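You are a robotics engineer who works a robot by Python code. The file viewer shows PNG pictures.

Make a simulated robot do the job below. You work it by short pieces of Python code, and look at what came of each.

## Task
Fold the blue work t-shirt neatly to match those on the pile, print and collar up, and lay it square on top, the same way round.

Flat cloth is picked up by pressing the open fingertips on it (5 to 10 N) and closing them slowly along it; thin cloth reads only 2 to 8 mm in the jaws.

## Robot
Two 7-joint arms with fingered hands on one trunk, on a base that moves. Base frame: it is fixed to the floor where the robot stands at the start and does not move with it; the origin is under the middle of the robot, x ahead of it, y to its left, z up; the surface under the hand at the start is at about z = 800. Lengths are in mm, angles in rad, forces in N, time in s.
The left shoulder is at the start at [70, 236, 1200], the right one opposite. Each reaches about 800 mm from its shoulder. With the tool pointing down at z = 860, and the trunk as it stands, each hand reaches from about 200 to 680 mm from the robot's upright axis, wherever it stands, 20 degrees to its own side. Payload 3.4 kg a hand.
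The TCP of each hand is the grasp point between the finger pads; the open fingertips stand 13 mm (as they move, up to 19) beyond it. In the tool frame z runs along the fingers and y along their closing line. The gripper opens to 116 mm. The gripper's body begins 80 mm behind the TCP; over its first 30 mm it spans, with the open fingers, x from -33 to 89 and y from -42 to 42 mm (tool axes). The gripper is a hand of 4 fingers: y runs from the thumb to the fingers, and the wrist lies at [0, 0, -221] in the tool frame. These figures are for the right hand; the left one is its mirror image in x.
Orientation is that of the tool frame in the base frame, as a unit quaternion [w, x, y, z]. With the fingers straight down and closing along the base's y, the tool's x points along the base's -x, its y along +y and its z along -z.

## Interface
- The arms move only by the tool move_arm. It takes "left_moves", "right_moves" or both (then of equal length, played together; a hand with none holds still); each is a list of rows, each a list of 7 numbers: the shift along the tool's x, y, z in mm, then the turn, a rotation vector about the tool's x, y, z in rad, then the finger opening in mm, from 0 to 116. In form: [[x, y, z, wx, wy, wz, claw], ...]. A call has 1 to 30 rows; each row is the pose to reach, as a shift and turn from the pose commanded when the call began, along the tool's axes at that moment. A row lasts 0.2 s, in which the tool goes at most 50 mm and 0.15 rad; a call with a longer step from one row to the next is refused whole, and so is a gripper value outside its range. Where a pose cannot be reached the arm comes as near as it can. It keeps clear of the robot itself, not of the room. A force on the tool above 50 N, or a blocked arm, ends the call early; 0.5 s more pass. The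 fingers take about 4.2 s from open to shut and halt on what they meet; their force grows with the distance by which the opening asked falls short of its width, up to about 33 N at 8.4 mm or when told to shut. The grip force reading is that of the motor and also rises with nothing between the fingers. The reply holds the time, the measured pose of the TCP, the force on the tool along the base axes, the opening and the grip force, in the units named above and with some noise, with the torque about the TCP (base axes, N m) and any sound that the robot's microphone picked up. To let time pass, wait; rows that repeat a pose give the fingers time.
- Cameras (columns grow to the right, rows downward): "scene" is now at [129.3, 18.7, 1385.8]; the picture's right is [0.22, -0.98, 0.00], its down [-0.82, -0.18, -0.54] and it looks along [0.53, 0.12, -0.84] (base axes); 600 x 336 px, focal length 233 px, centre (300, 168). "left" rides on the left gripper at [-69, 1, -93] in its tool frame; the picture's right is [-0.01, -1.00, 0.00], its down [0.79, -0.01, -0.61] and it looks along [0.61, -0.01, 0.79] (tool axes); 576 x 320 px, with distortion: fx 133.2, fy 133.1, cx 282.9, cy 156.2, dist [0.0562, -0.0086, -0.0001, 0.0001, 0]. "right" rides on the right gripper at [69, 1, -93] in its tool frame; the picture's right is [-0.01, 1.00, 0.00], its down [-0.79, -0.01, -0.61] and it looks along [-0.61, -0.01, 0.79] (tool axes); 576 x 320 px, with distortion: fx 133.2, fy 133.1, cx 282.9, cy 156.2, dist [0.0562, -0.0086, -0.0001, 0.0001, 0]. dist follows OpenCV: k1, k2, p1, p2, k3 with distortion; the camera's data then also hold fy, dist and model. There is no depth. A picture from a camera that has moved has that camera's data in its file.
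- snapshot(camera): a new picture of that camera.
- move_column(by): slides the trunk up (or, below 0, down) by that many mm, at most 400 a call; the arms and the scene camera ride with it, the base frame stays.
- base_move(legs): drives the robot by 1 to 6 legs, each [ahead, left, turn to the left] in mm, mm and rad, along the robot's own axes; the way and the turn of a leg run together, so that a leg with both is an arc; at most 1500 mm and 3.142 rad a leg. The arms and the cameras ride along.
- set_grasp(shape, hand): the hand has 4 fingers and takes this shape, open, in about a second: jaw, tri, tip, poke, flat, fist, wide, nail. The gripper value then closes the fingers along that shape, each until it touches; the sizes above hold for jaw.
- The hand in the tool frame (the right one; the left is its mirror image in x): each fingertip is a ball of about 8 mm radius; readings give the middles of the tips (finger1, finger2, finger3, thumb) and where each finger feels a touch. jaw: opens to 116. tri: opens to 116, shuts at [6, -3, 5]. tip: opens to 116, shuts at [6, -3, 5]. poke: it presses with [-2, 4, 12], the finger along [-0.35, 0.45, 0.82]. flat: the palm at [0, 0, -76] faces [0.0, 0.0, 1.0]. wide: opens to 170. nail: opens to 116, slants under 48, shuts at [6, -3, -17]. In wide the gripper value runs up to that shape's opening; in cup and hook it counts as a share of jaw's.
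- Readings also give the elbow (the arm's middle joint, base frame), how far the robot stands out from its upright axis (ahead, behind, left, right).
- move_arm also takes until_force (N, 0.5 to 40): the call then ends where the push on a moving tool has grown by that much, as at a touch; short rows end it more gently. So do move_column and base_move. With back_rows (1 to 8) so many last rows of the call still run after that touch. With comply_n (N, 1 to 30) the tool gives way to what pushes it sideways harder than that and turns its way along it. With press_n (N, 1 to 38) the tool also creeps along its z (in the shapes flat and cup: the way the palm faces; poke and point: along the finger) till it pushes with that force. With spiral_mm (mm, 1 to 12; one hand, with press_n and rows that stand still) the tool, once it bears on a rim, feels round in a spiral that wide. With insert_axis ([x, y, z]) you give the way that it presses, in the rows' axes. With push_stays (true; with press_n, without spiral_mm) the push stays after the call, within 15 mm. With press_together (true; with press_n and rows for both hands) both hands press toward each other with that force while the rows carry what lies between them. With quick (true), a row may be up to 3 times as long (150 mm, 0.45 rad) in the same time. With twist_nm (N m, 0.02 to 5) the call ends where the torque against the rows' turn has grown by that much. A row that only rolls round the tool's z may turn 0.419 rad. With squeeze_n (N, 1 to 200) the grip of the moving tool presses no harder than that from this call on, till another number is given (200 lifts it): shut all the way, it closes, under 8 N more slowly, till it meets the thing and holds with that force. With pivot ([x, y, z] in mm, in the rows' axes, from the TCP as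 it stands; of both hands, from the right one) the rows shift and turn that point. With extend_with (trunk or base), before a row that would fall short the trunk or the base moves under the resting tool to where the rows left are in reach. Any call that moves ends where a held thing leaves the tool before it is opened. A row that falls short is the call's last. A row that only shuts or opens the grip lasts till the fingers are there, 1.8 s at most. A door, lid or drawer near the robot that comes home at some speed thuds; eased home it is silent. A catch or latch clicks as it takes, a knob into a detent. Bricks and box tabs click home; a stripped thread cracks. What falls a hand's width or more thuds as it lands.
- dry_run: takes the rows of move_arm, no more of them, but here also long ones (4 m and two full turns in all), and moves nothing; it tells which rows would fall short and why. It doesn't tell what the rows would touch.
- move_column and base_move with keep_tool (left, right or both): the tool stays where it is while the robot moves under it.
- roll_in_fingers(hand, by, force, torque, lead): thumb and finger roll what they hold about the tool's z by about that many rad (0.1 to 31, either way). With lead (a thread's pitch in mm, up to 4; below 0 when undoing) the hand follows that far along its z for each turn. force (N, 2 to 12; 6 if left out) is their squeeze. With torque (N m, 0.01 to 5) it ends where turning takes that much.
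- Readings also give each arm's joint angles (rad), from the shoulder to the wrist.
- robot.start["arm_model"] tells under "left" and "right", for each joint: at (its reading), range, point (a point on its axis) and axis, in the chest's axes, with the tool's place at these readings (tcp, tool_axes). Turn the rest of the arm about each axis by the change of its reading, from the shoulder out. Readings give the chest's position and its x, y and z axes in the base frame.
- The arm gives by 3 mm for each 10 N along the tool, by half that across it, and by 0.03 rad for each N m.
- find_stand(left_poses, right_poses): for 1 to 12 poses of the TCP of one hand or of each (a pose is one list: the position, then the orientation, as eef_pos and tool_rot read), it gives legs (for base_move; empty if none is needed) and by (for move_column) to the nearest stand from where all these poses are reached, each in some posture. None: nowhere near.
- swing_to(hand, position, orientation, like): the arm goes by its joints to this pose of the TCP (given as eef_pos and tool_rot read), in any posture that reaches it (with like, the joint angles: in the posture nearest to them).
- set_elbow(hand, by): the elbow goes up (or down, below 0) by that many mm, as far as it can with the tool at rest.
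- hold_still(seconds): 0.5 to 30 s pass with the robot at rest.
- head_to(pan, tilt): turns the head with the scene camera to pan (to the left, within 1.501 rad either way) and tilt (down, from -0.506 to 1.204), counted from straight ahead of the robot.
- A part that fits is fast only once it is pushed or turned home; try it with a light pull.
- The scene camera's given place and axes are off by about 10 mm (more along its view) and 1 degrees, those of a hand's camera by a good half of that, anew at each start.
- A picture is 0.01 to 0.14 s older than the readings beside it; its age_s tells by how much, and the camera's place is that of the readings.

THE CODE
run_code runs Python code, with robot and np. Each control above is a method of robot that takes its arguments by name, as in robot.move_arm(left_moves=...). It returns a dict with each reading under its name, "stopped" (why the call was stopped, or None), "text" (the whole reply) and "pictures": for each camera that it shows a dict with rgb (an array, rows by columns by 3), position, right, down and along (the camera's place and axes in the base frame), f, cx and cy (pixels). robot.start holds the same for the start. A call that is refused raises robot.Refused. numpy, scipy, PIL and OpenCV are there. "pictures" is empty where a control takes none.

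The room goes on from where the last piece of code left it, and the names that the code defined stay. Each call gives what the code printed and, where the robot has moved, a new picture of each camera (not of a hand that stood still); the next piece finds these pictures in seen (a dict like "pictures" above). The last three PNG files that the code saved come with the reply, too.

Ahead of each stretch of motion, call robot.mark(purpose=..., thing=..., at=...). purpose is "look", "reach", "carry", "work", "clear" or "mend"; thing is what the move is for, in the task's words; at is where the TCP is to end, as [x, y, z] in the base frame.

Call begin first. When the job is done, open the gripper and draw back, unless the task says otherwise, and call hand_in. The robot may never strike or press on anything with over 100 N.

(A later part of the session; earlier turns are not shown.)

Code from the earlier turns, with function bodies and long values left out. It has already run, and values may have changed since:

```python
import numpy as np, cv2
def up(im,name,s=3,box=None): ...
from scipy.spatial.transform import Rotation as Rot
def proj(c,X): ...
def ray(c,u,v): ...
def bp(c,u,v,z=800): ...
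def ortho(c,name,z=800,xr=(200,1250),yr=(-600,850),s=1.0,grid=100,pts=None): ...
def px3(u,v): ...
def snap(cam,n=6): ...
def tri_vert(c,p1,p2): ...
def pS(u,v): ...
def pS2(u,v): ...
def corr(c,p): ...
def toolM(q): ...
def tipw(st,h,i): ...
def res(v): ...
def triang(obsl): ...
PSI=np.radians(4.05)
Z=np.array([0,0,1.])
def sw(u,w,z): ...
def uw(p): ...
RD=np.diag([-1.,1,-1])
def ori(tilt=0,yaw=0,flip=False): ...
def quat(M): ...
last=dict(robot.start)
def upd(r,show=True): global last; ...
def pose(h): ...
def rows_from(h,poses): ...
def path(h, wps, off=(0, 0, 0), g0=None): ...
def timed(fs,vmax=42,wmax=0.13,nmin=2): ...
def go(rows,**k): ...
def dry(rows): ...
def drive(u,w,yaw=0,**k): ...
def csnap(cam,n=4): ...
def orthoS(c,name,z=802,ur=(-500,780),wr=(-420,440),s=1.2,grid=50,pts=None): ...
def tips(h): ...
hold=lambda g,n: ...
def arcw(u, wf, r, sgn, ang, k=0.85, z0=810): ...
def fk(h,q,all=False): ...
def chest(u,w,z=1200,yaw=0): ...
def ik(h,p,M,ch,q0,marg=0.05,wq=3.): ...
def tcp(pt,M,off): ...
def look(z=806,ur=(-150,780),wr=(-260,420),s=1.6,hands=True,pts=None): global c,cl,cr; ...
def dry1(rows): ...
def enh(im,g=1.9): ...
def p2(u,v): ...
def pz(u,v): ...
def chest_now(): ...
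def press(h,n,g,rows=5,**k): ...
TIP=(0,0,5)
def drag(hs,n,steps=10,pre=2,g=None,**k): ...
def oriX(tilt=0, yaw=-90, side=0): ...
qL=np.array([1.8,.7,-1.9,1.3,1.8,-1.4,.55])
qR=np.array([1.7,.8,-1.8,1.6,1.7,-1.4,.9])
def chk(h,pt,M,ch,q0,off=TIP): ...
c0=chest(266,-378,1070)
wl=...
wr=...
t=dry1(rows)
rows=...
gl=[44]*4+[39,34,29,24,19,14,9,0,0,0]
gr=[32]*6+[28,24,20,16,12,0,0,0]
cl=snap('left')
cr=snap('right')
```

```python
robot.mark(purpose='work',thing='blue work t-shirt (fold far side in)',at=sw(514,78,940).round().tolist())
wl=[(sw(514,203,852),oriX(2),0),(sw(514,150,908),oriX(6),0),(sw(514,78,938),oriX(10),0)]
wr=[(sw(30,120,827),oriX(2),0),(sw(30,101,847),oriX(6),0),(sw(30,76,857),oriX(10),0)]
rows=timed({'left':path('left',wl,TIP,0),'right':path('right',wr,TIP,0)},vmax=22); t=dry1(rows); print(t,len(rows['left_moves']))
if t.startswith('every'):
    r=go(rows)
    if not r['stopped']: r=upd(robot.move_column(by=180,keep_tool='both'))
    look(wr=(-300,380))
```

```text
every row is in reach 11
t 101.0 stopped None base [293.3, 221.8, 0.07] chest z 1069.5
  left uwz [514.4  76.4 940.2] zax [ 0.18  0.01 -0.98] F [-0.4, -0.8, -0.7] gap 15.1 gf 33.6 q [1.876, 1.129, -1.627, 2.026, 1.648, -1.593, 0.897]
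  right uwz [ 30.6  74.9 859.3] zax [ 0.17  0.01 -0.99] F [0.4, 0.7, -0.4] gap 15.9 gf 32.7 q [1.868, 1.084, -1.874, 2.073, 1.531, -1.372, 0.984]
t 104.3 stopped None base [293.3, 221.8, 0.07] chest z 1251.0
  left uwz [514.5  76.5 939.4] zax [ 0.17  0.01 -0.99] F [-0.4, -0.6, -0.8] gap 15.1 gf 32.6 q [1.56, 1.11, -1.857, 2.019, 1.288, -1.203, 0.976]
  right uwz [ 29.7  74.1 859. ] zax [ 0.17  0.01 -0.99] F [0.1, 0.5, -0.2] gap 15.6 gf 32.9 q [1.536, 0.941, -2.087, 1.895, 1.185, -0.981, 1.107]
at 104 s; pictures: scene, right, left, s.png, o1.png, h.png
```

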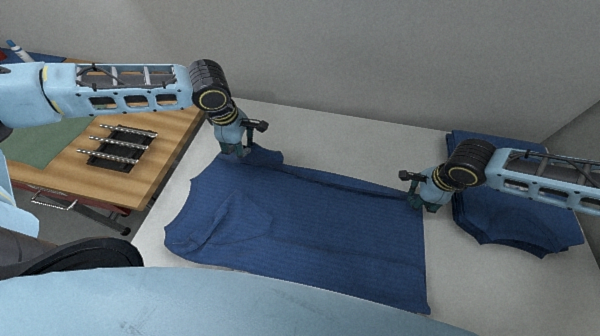

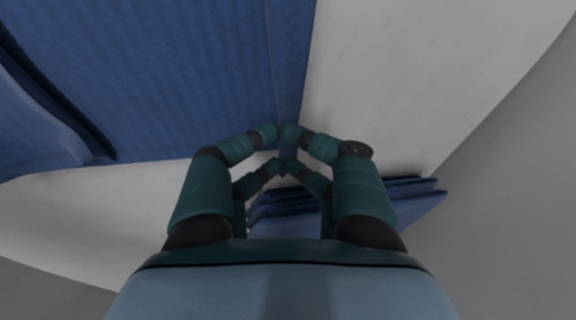

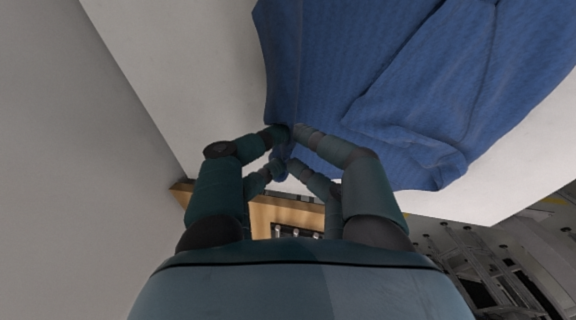

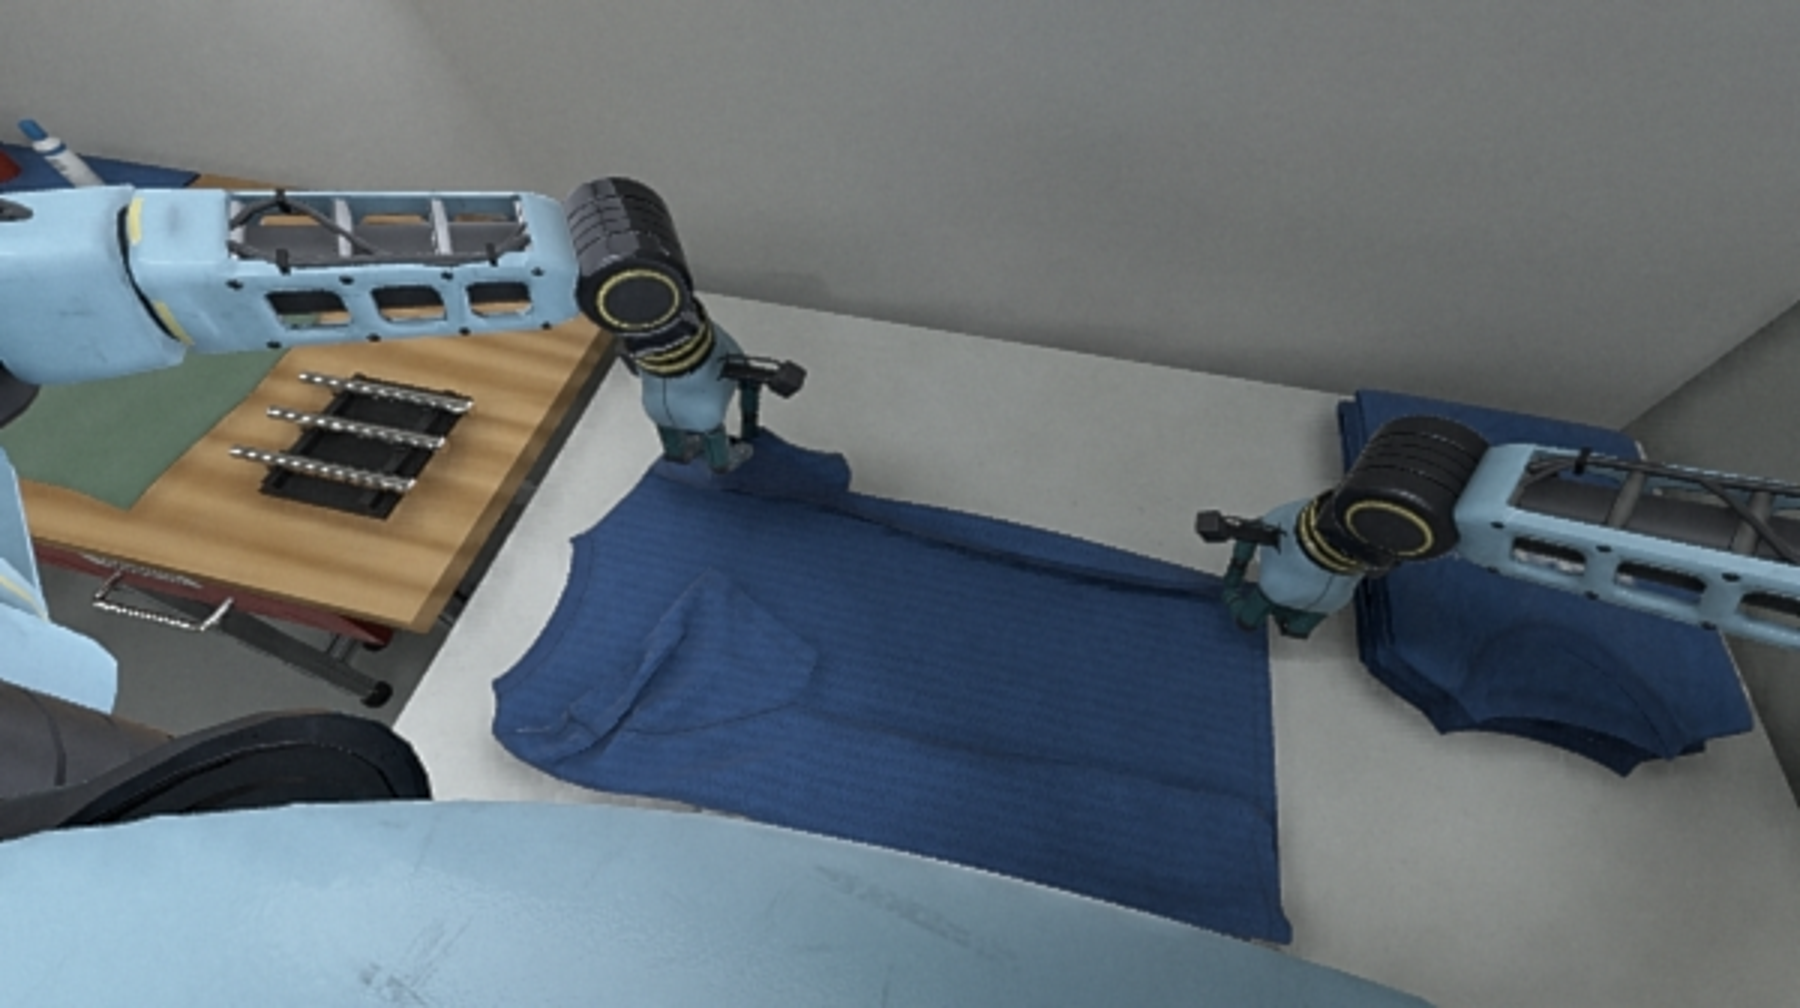

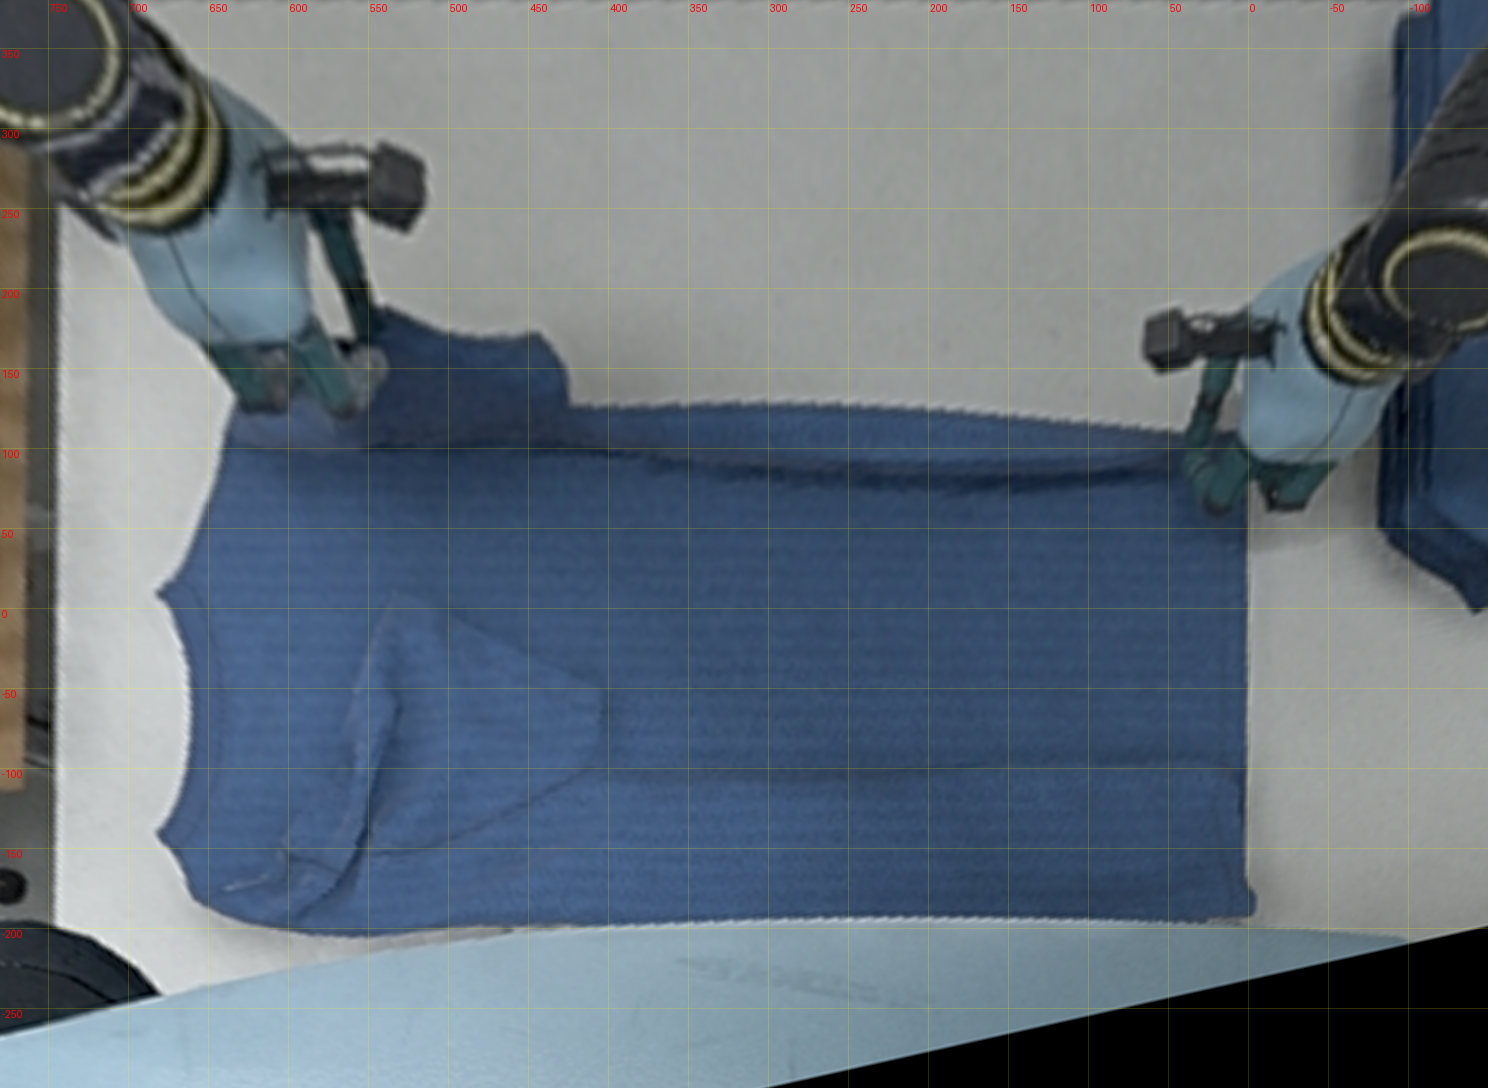

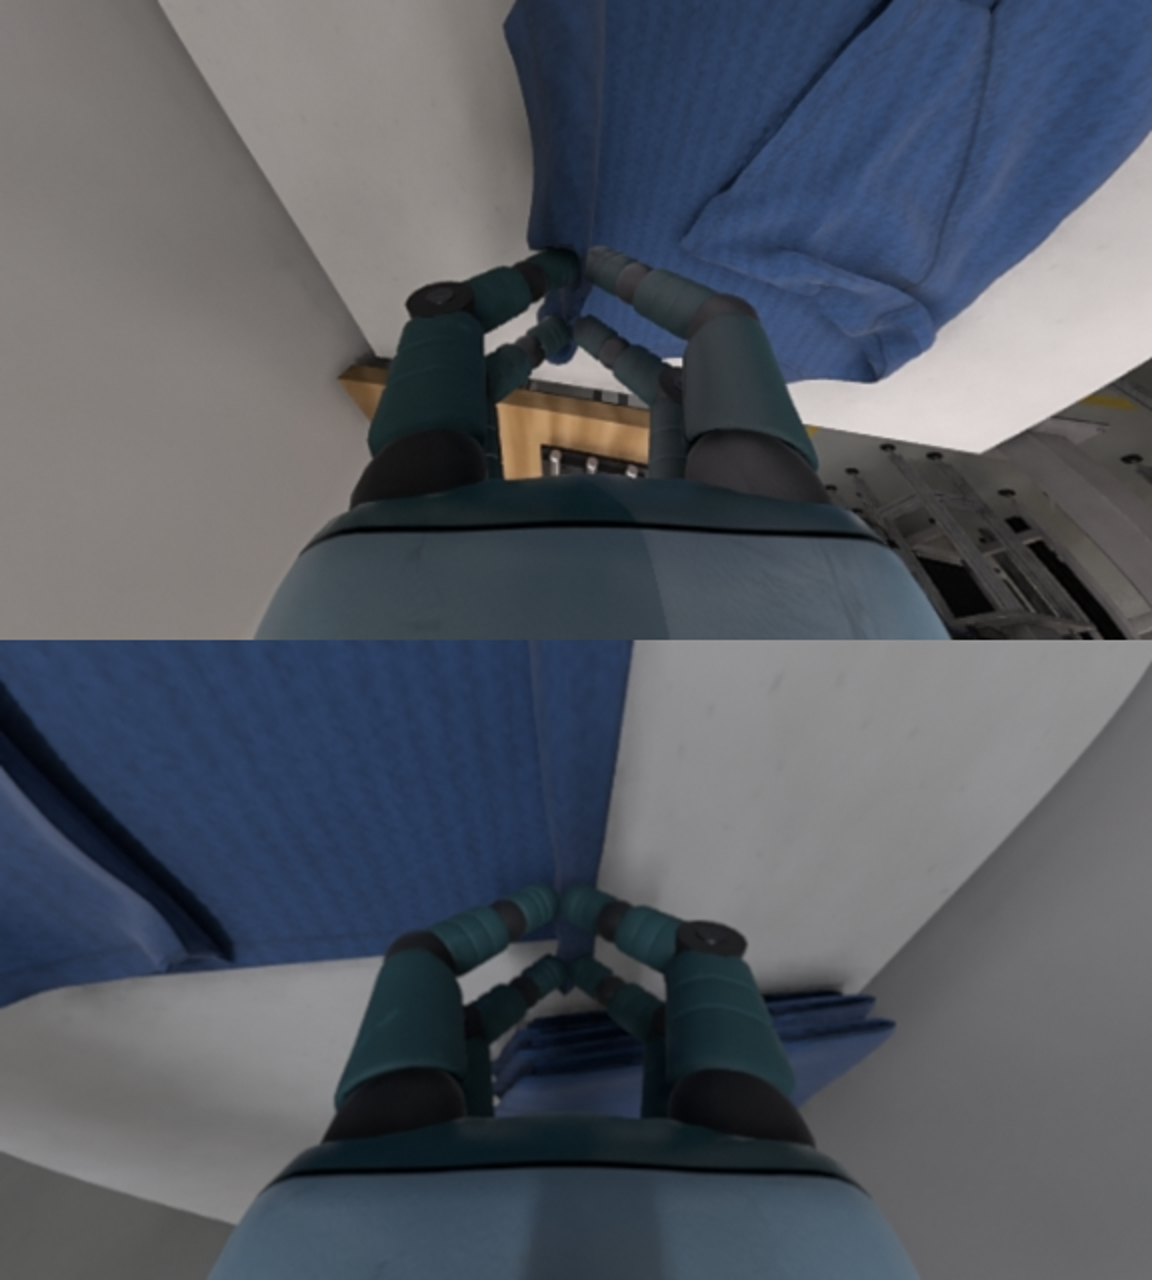

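```python
robot.mark(purpose='work',thing='blue work t-shirt (fold far side in)',at=sw(514,-45,852).round().tolist())
wl=[(sw(514,22,918),oriX(20),0),(sw(514,-22,882),oriX(28),0),(sw(514,-45,850),oriX(34),0)]
wr=[(sw(30,57,854),oriX(21),0),(sw(30,42,847),oriX(31),0),(sw(30,32,838),oriX(40),0)]
rows=timed({'left':path('left',wl,TIP,0),'right':path('right',wr,TIP,0)},vmax=20); t=dry1(rows); print(t,len(rows['left_moves']))
if t.startswith('every'):
    r=go(rows); look(z=812,wr=(-300,380))
```

```text
every row is in reach 10
t 107.6 stopped None base [293.3, 221.8, 0.07] chest z 1250.1
  left uwz [513.6 -47.8 854.5] zax [ 0.56  0.04 -0.83] F [-0.2, -1.2, -0.8] gap 14.8 gf 32.8 q [1.108, 1.36, -2.128, 2.449, -0.037, -1.065, 1.703]
  right uwz [ 29.9  29.4 841.6] zax [ 0.65  0.05 -0.76] F [0.4, 1.3, 0.9] gap 15.6 gf 33.4 q [1.246, 1.117, -2.185, 2.227, -0.03, -1.042, 1.843]
at 108 s; pictures: scene, right, left, s.png, o1.png, h.png
```

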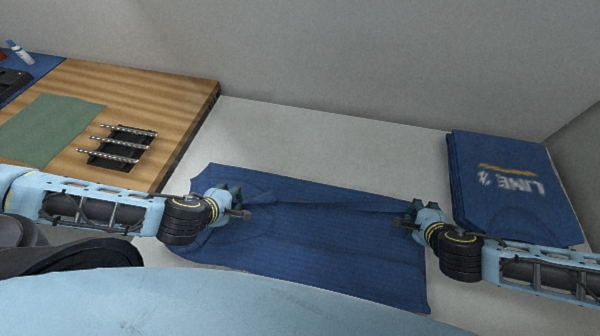

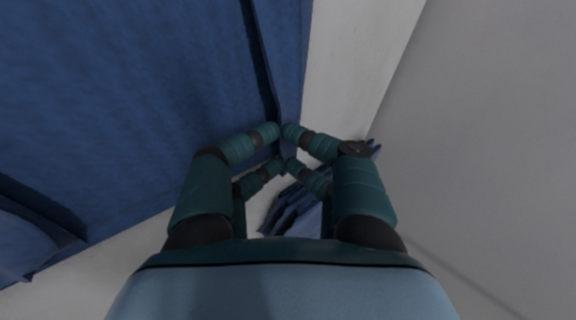

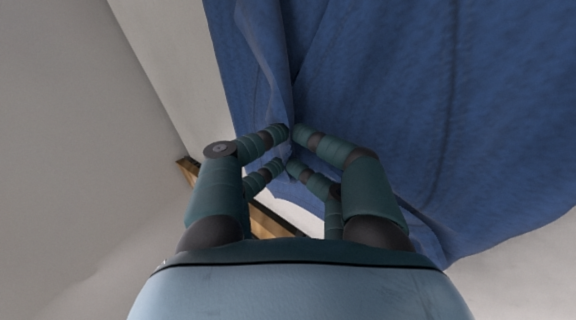

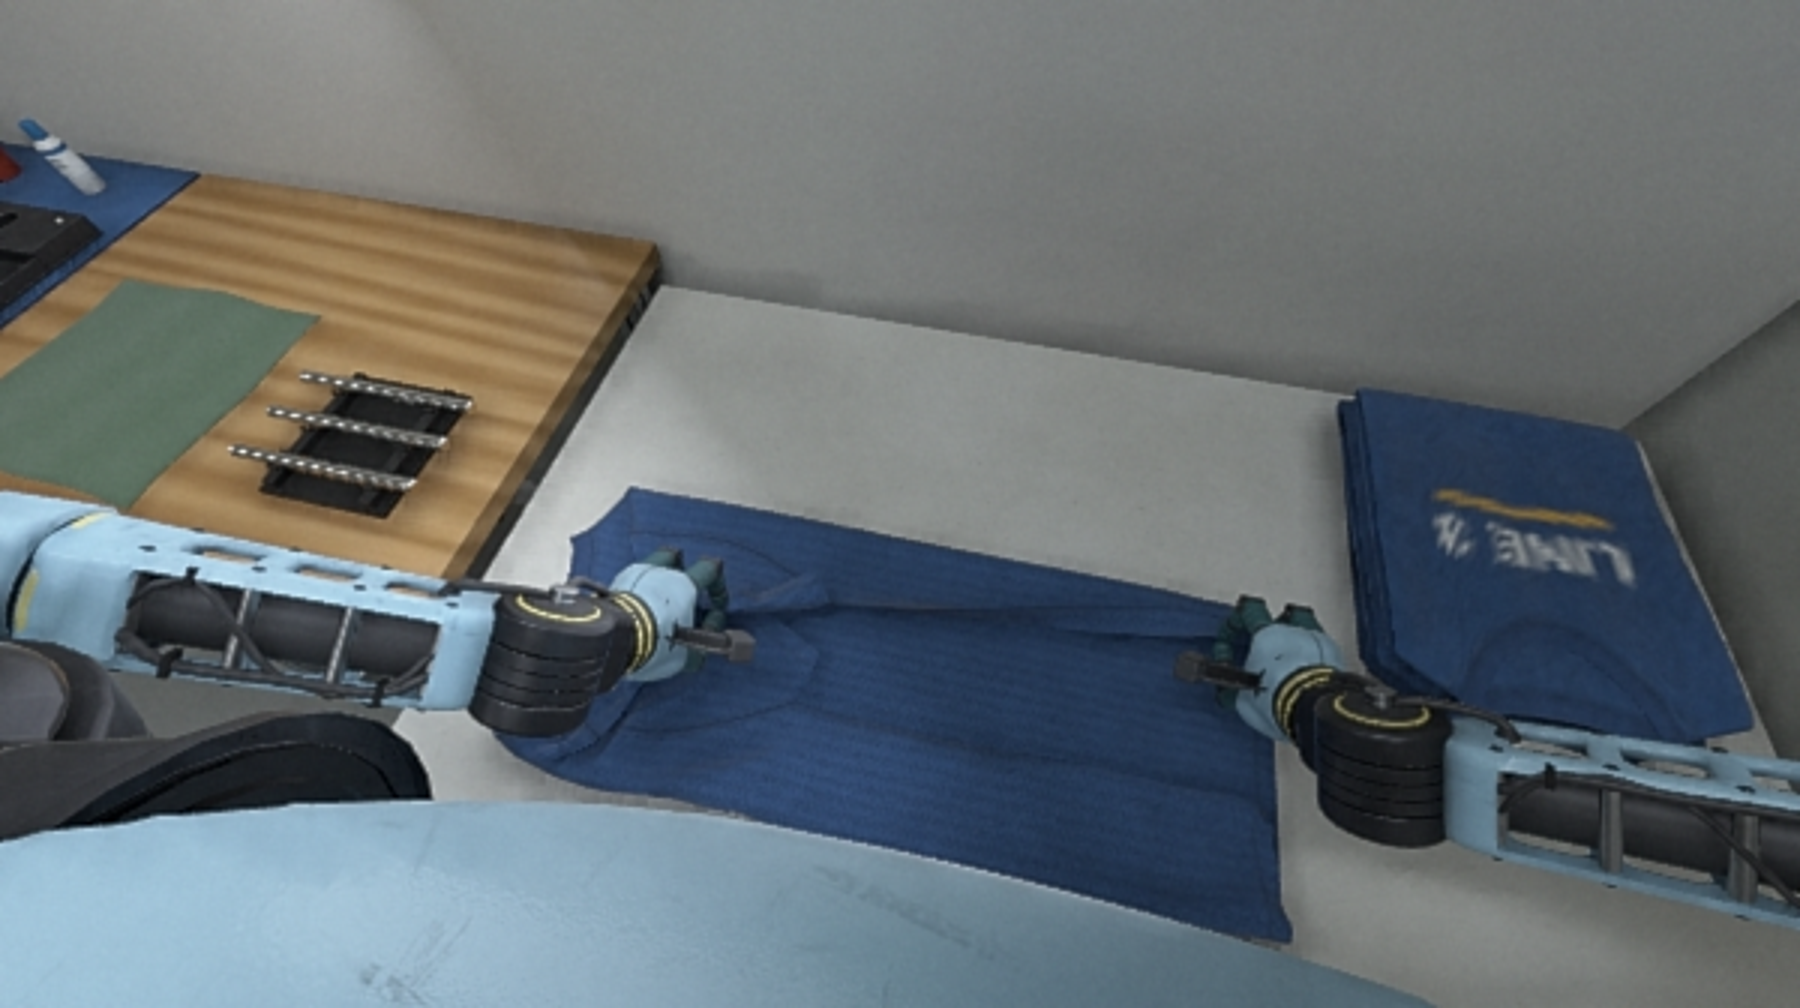

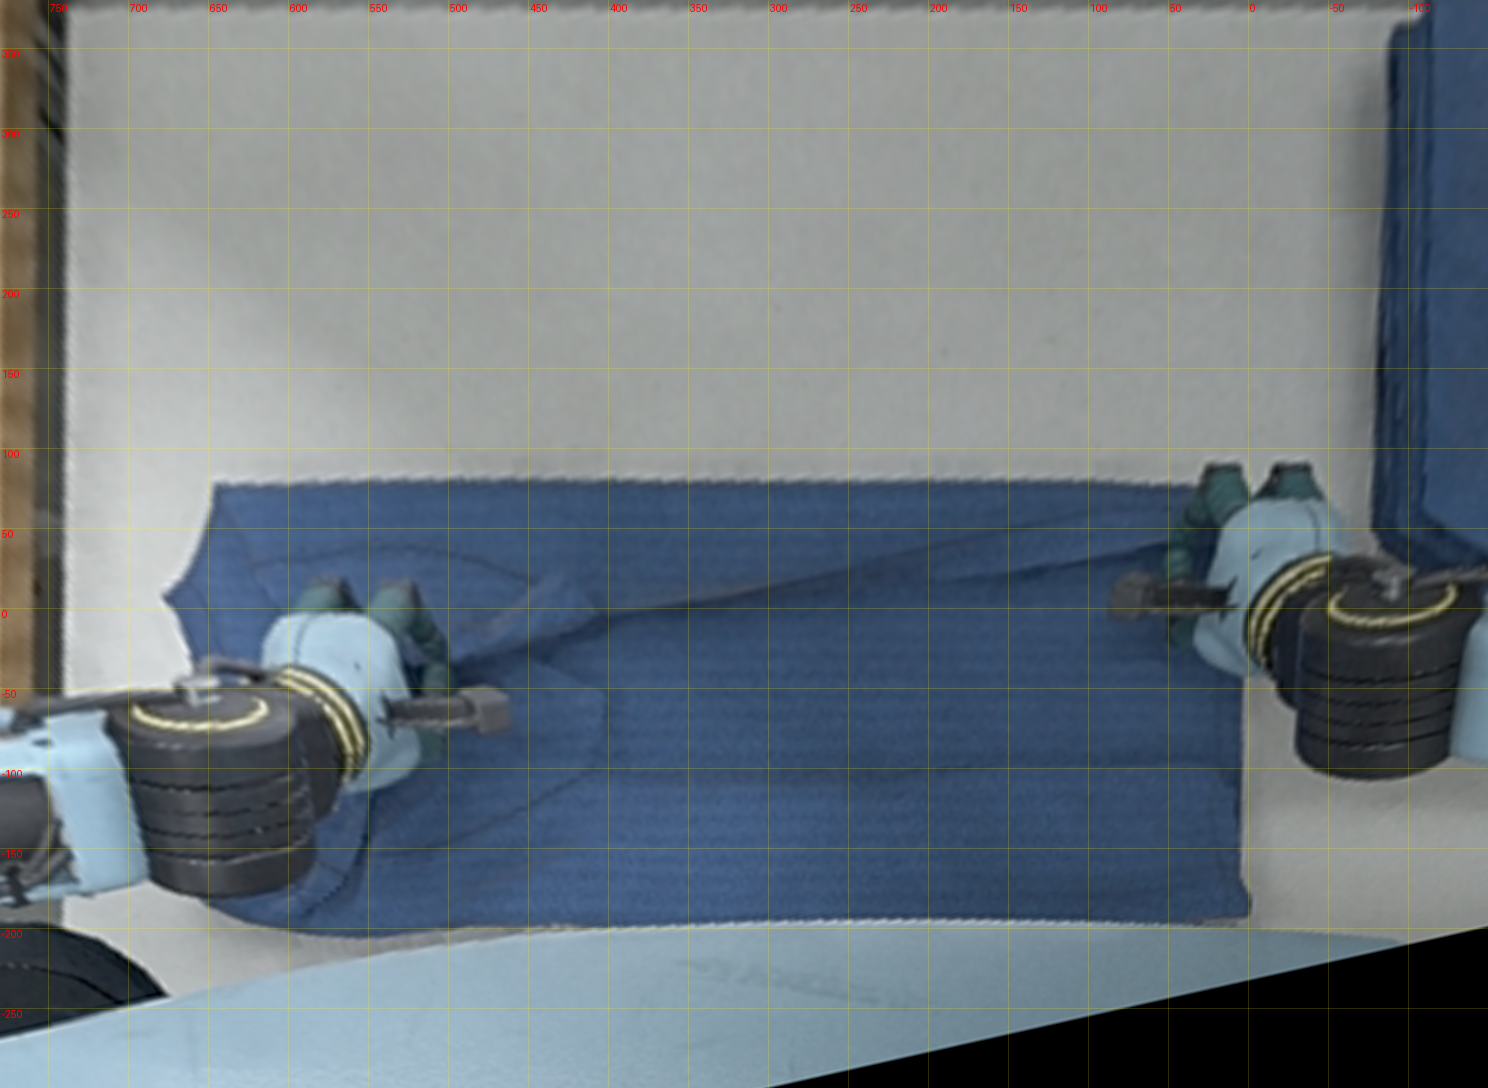

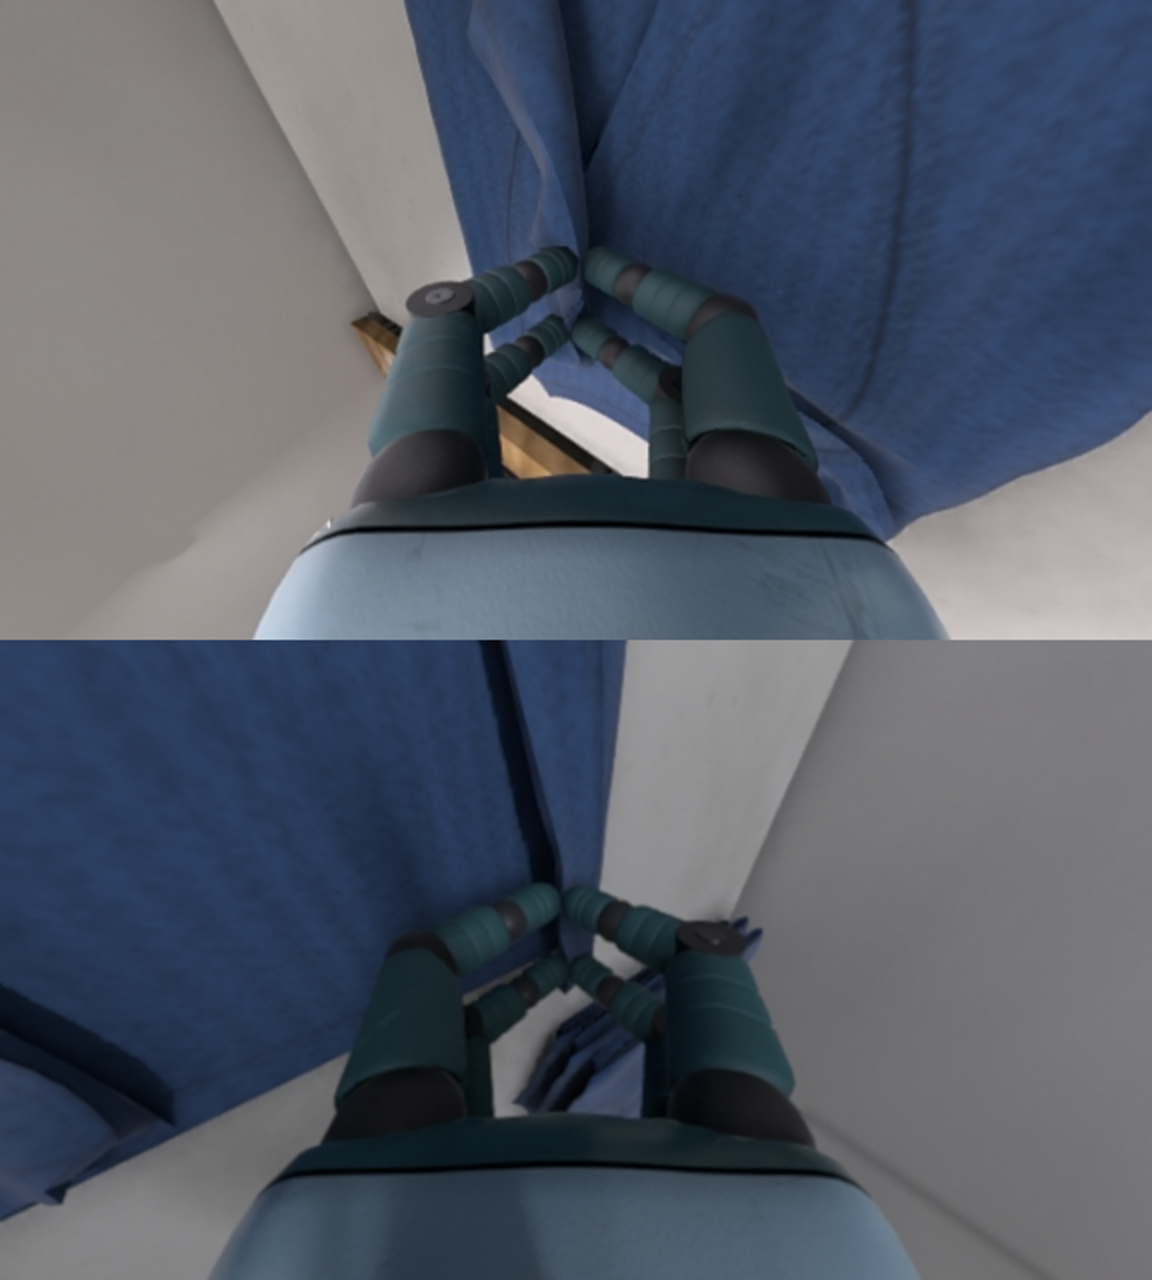

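```python
wl=[(sw(514,-60,842),oriX(34),0)]
wr=[(sw(30,17,840),oriX(50),0)]
fl=path('left',wl,TIP,0); fr=path('right',wr,TIP,0)
pl=[fl(s) for s in (.3,.7,1)]; pr=[fr(s) for s in (.3,.7,1)]
for g in (6,12,18,24,30):
    pl.append((pl[2][0]+Z*g*.15,pl[2][1],g)); pr.append((pr[2][0]+Z*g*.15,pr[2][1],g))
rows={'left_moves':rows_from('left',pl),'right_moves':rows_from('right',pr)}; t=dry1(rows); print(t)
if t.startswith('every'):
    r=go(rows); look(z=812,wr=(-300,380))
```

```text
every row is in reach
t 110.5 stopped None base [293.3, 221.8, 0.07] chest z 1250.2
  left uwz [513.9 -63.  850.4] zax [ 0.56  0.04 -0.83] F [-0.5, -0.7, -1.0] gap 29.9 gf 0.0 q [1.072, 1.377, -2.147, 2.463, -0.103, -1.066, 1.724]
  right uwz [ 30.1  13.1 847.4] zax [ 0.76  0.06 -0.64] F [0.2, 1.2, 0.1] gap 29.4 gf 0.1 q [1.073, 1.141, -2.159, 2.253, -0.368, -1.155, 1.974]
at 111 s; pictures: scene, right, left, s.png, o1.png, h.png
```

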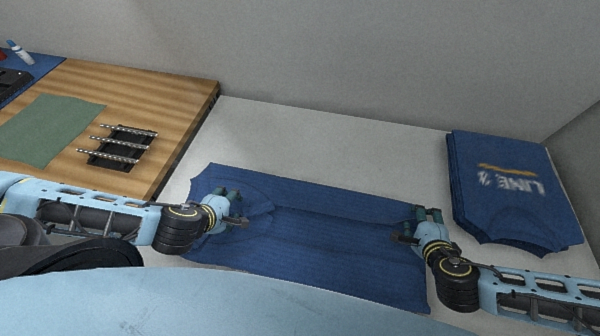

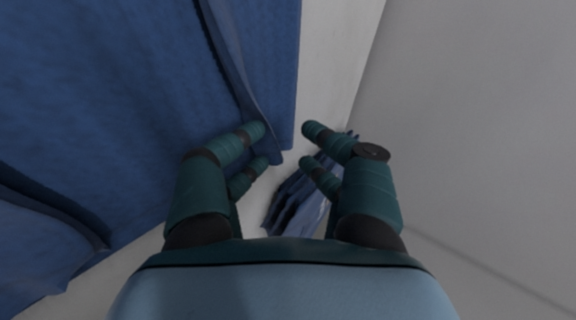

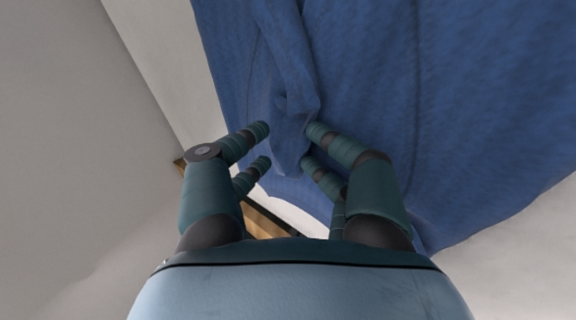

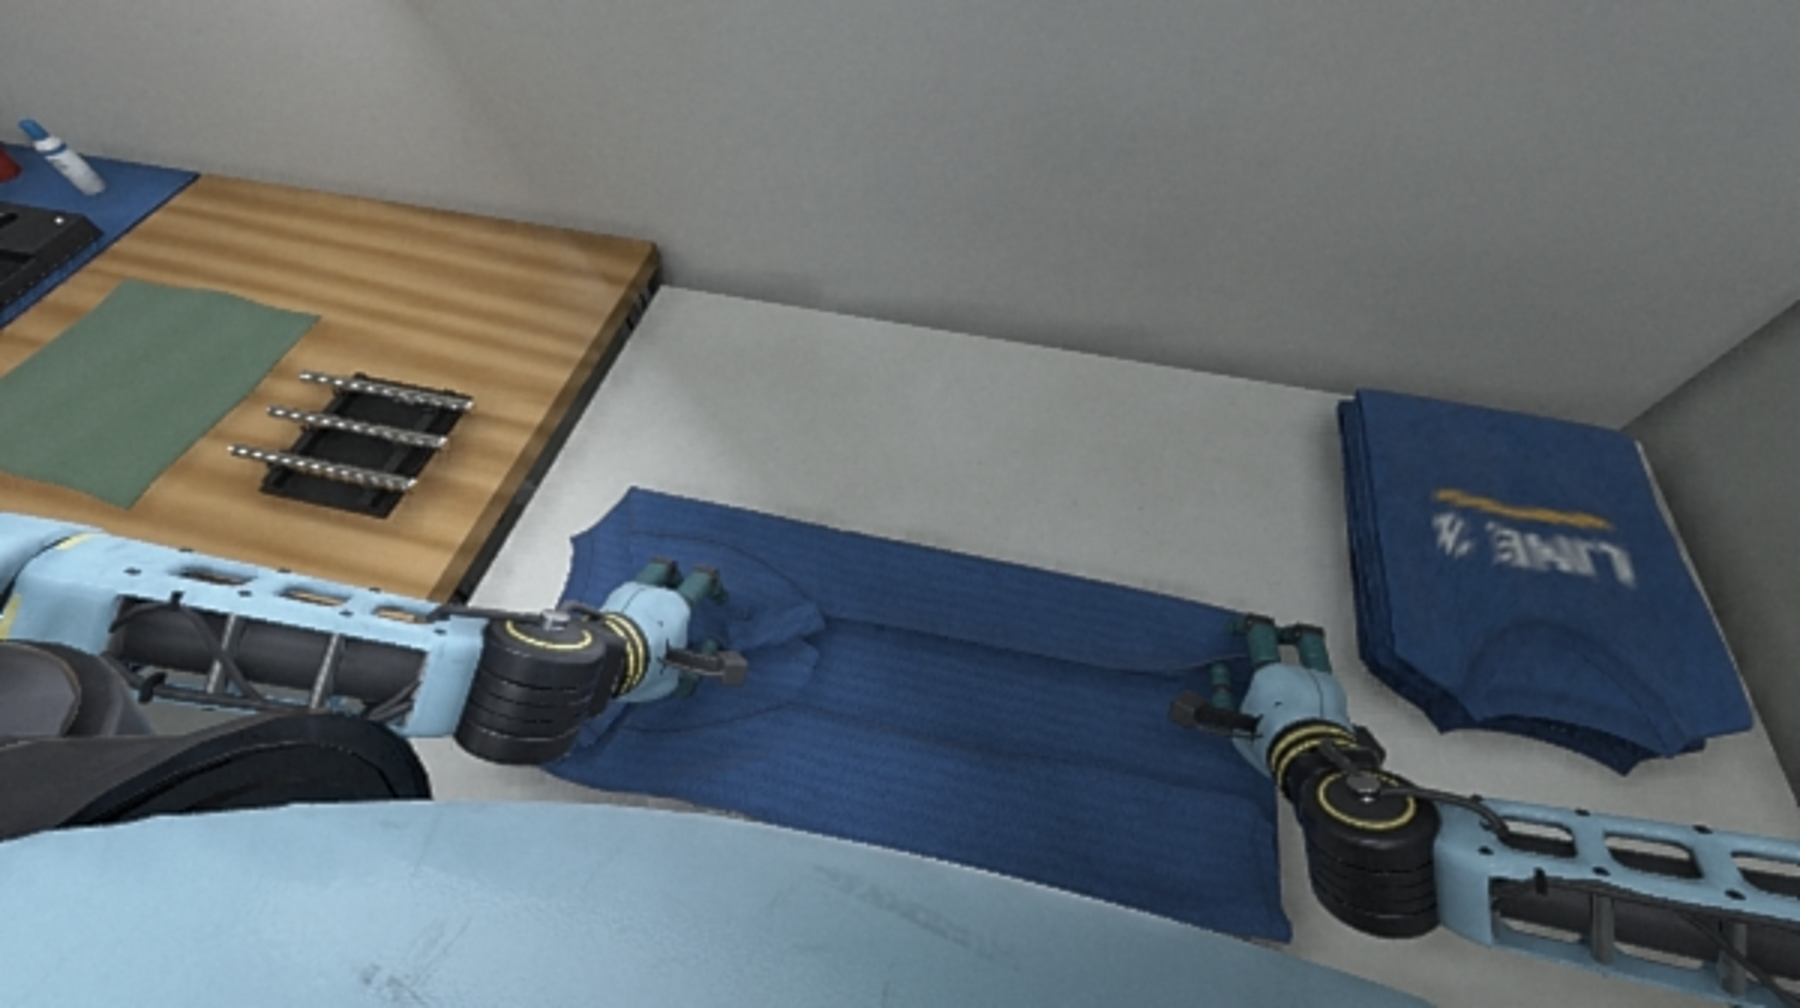

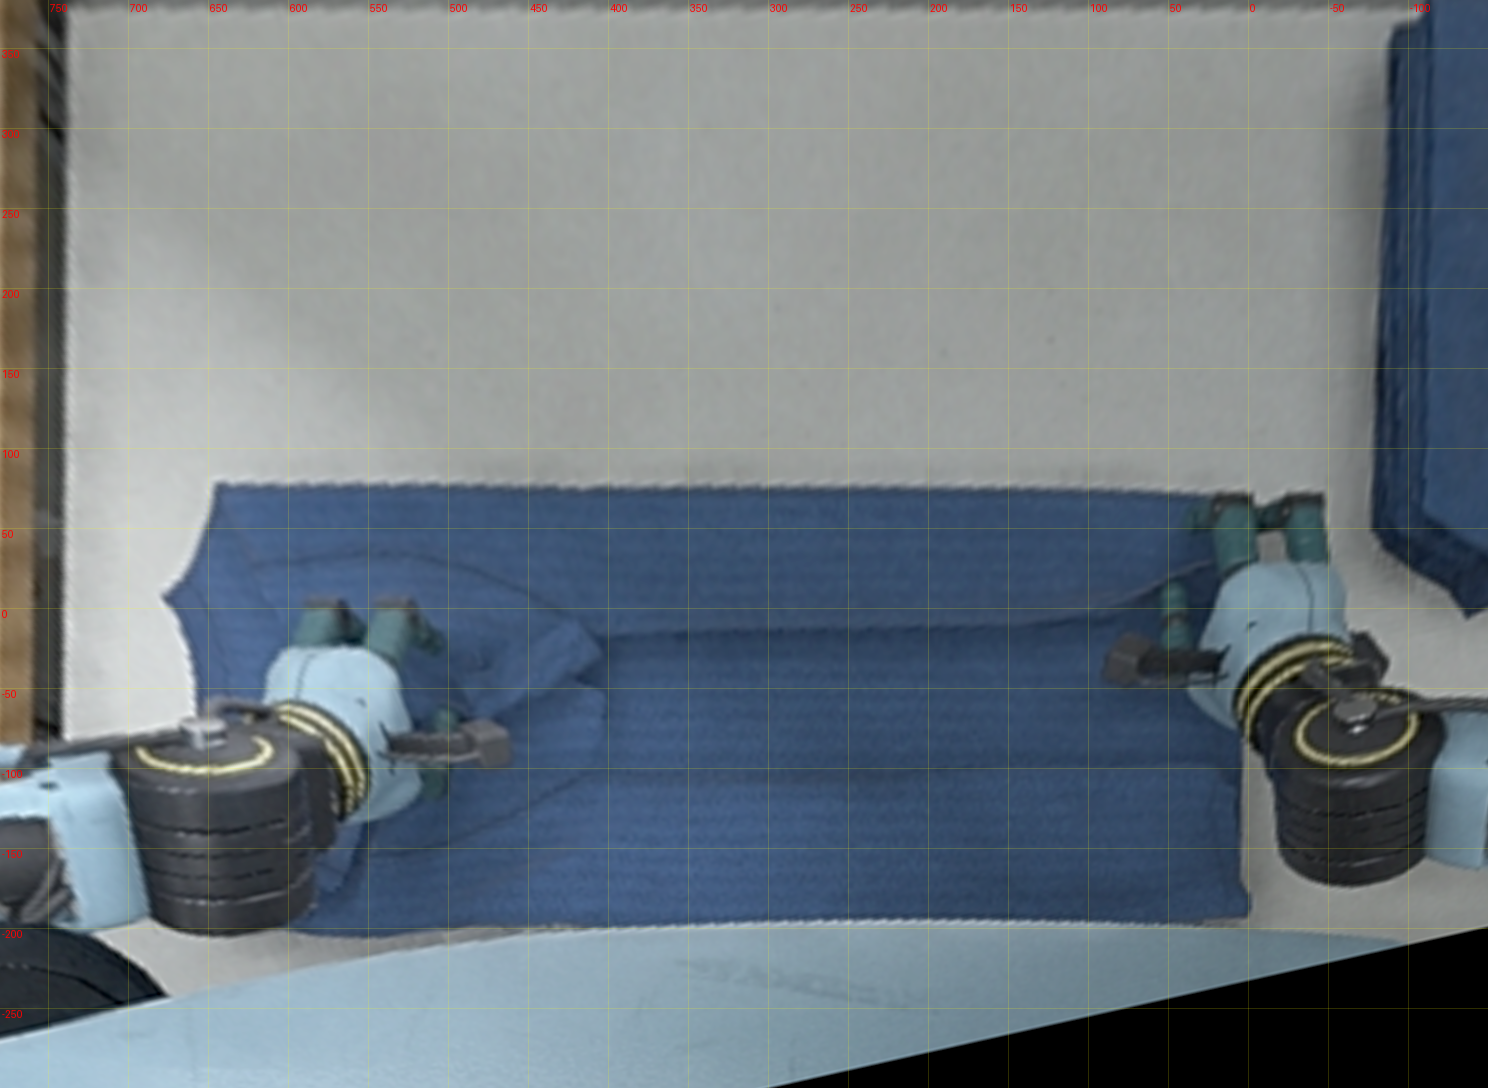

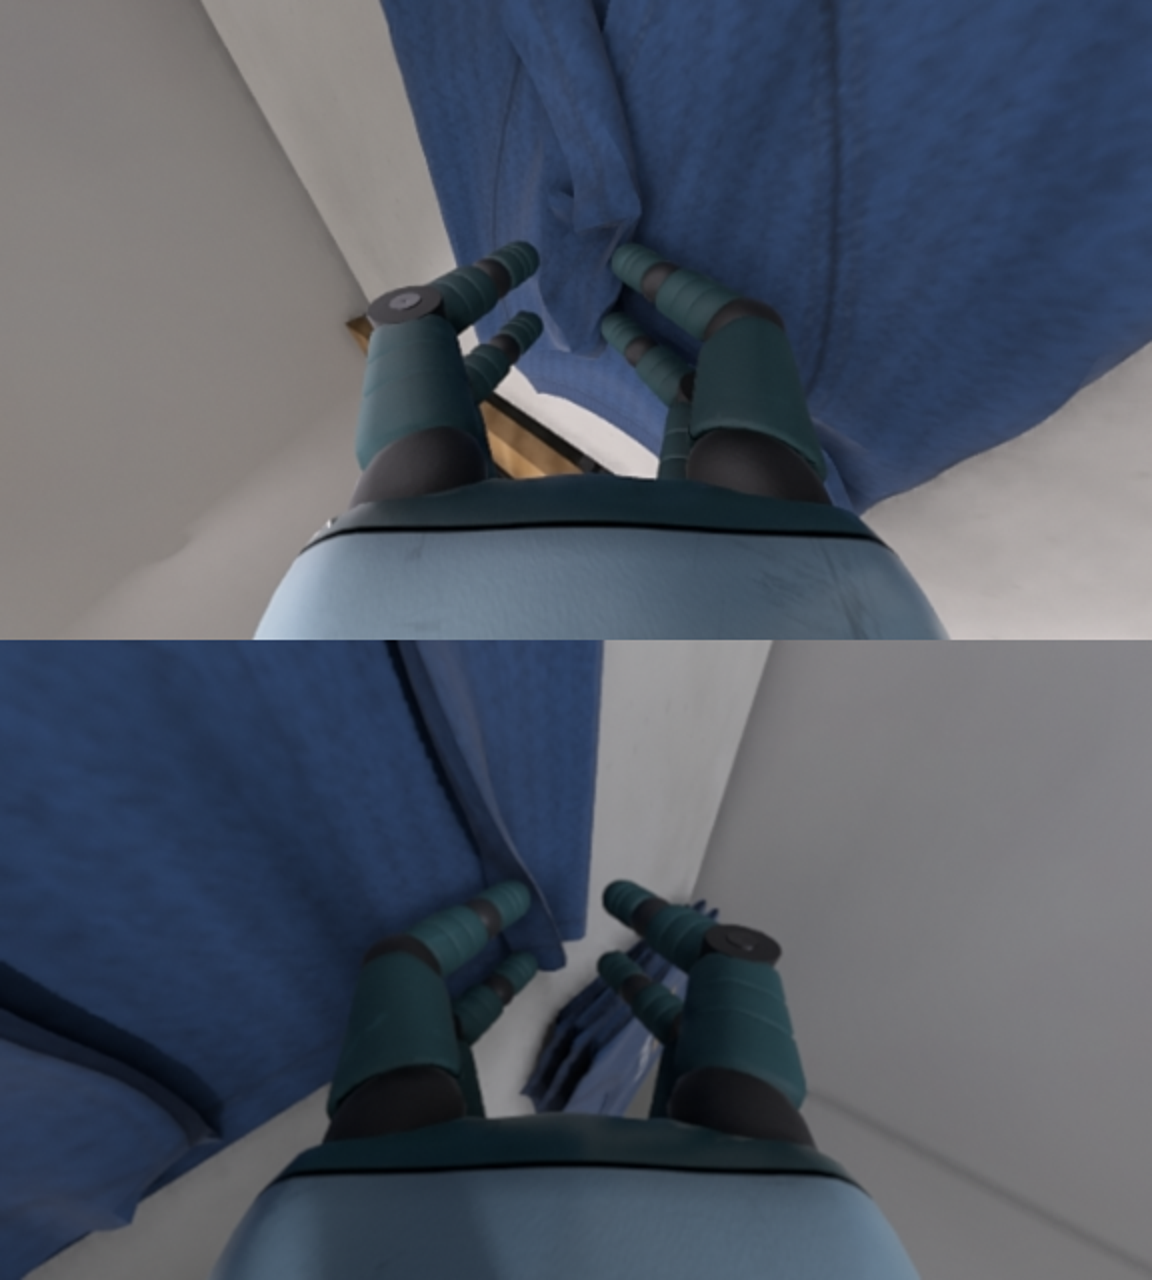

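```python
robot.mark(purpose='reach',thing='blue work t-shirt (both side flaps, to turn it)',at=sw(500,-165,838).round().tolist())
wl=[(sw(514,-70,868),oriX(22,-85),36),(sw(508,-125,875),oriX(6,-45),52),(sw(495,-162,850),oriX(0,-4),64),(sw(495,-164,834),oriX(0,0),64)]
wr=[(sw(32,-22,852),oriX(44,-88),36),(sw(115,-10,880),oriX(16,-48),58),(sw(222,34,852),oriX(0,-4),80),(sw(233,36,834),oriX(0,0),84)]
rows=timed({'left':path('left',wl,TIP),'right':path('right',wr,TIP)},vmax=36); t=dry1(rows); print(t,len(rows['left_moves']))
if t.startswith('every'):
    r=go(rows); look(z=812,wr=(-300,380))
```

```text
left hand would fall short: row 3, 4, 5, 6, 7, 8, 9, 10, 11, 12, 13, 14, 15, 16 (row 3: joint 4 at its end (1 is at the shoulder); short by 10.0 mm and 0.105 rad; another 17
at 111 s; pictures: scene
```

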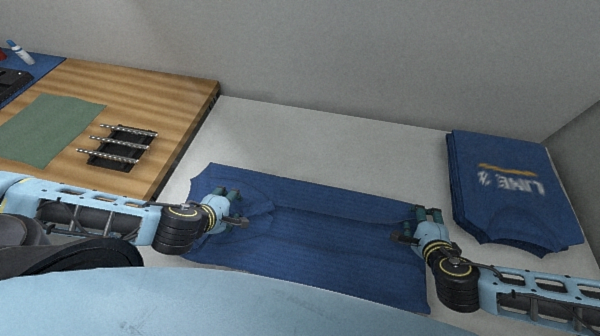

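```python
wl=[(sw(513,-66,858),oriX(16,-90),32),(sw(505,-100,866),oriX(0,-90),36),(sw(494,-140,846),oriX(-4,-90),40),(sw(492,-148,826),oriX(0,-90),40)]
wr=[(sw(32,-22,852),oriX(44,-88),36),(sw(115,-10,880),oriX(16,-48),58),(sw(222,34,852),oriX(0,-4),80),(sw(233,36,828),oriX(0,0),84)]
rows=timed({'left':path('left',wl,TIP),'right':path('right',wr,TIP)},vmax=36); t=dry1(rows); print(t,len(rows['left_moves']))
C0=np.array([342.,-62]); C1=np.array([285.,-12])
def turnpt(p0,a,Cs=C0,Ce=C1,tot=90):
    f=a/tot; th=np.radians(a); d=np.array(p0)-Cs; Cc=Cs+(Ce-Cs)*f**1.3
    return Cc+np.array([d[0]*np.cos(th)-d[1]*np.sin(th), d[0]*np.sin(th)+d[1]*np.cos(th)])
ch=chest_now(); ql=np.array(last['left_joint angles']); qr=np.array([1.3,.5,-2,1.8,1.2,-1,-.4])
for a in (0,30,60,90):
    pl=turnpt((492,-148),a); pr=turnpt((233,36),a)
    print(a,pl.round(),chk('left',sw(*pl,814),oriX(0,-90-a),ch,ql)); print('  ',pr.round(),chk('right',sw(*pr,812),oriX(0,-a),ch,qr))
    print('   corners',[turnpt(p,a).round().tolist() for p in [(0,75),(0,-197),(647,78),(681,9),(660,-190)]])
```

```text
every row is in reach 18
0 [ 492. -148.] e0 q[ 1.2  1.2 -2.1  2.4  0.7 -1.1  1.4] wrist(body)[ 229.  229. -209.] elbow[ 748. -212. 1193.]
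   [233.  36.] e0 q[ 1.3  0.3 -1.9  1.5  1.3 -1.1 -0.2] wrist(body)[ 413.  -30. -211.] elbow[ -28.  -52. 1170.]
   corners [[0.0, 75.0], [0.0, -197.0], [647.0, 78.0], [681.0, 9.0], [660.0, -190.0]]
30 [501. -49.] e0 q[ 1.3  1.1 -2.   2.1  1.  -1.1  0.6] wrist(body)[ 327.  238. -209.] elbow[ 731. -174. 1197.]
   [185. -20.] e0 q[ 1.3  0.5 -1.9  1.9  1.1 -1.2  0.4] wrist(body)[ 358.  -78. -211.] elbow[ -88.  -74. 1164.]
   corners [[-36.0, -102.0], [100.0, -338.0], [522.0, 224.0], [586.0, 181.0], [668.0, -2.0]]
60 [458.  54.] e0 q[ 1.2  0.8 -1.8  1.7  1.2 -1.2 -0. ] wrist(body)[ 431.  195. -209.] elbow[ 675. -114. 1172.]
   [169. -78.] e0 q[ 1.1  0.7 -1.9  2.1  1.  -1.3  1. ] wrist(body)[ 300.  -94. -211.] elbow[-118. -103. 1138.]
   corners [[19.0, -260.0], [254.0, -396.0], [340.0, 302.0], [416.0, 297.0], [578.0, 179.0]]
90 [371. 138.] e0 q[ 1.1  0.4 -1.6  1.2  1.2 -1.3 -0.7] wrist(body)[ 515.  108. -209.] elbow[ 572.  -69. 1139.]
   [ 187. -121.] e0 q[ 0.9  0.6 -1.7  2.1  0.8 -1.4  1.6] wrist(body)[ 256.  -76. -211.] elbow[-112. -126. 1099.]
   corners [[148.0, -354.0], [420.0, -354.0], [145.0, 293.0], [214.0, 327.0], [413.0, 306.0]]
at 111 s; pictures: scene
```

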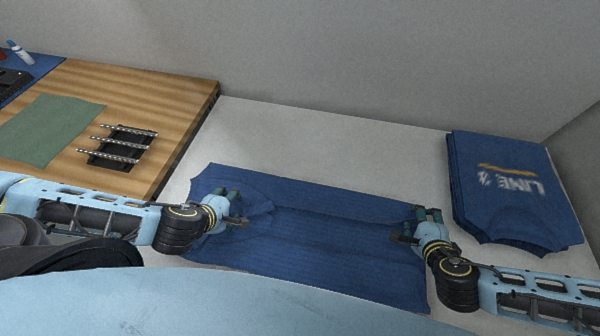

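```python
r=go(rows); look(z=812,wr=(-300,380))
```

```text
t 115.5 stopped None base [293.3, 221.8, 0.07] chest z 1250.7
  left uwz [ 491.4 -147.4  831.3] zax [-0. -0. -1.] F [-0.3, -0.4, -0.3] gap 39.0 gf 0.1 q [1.192, 1.257, -2.101, 2.44, 0.754, -1.147, 1.4]
  right uwz [233.2  35.7 832.4] zax [-0.01 -0.01 -1.  ] F [0.2, 0.5, -0.1] gap 85.0 gf 0.0 q [1.384, 0.297, -1.969, 1.587, 1.368, -1.134, -0.197]
at 115 s; pictures: scene, right, left, s.png, o1.png, h.png
```

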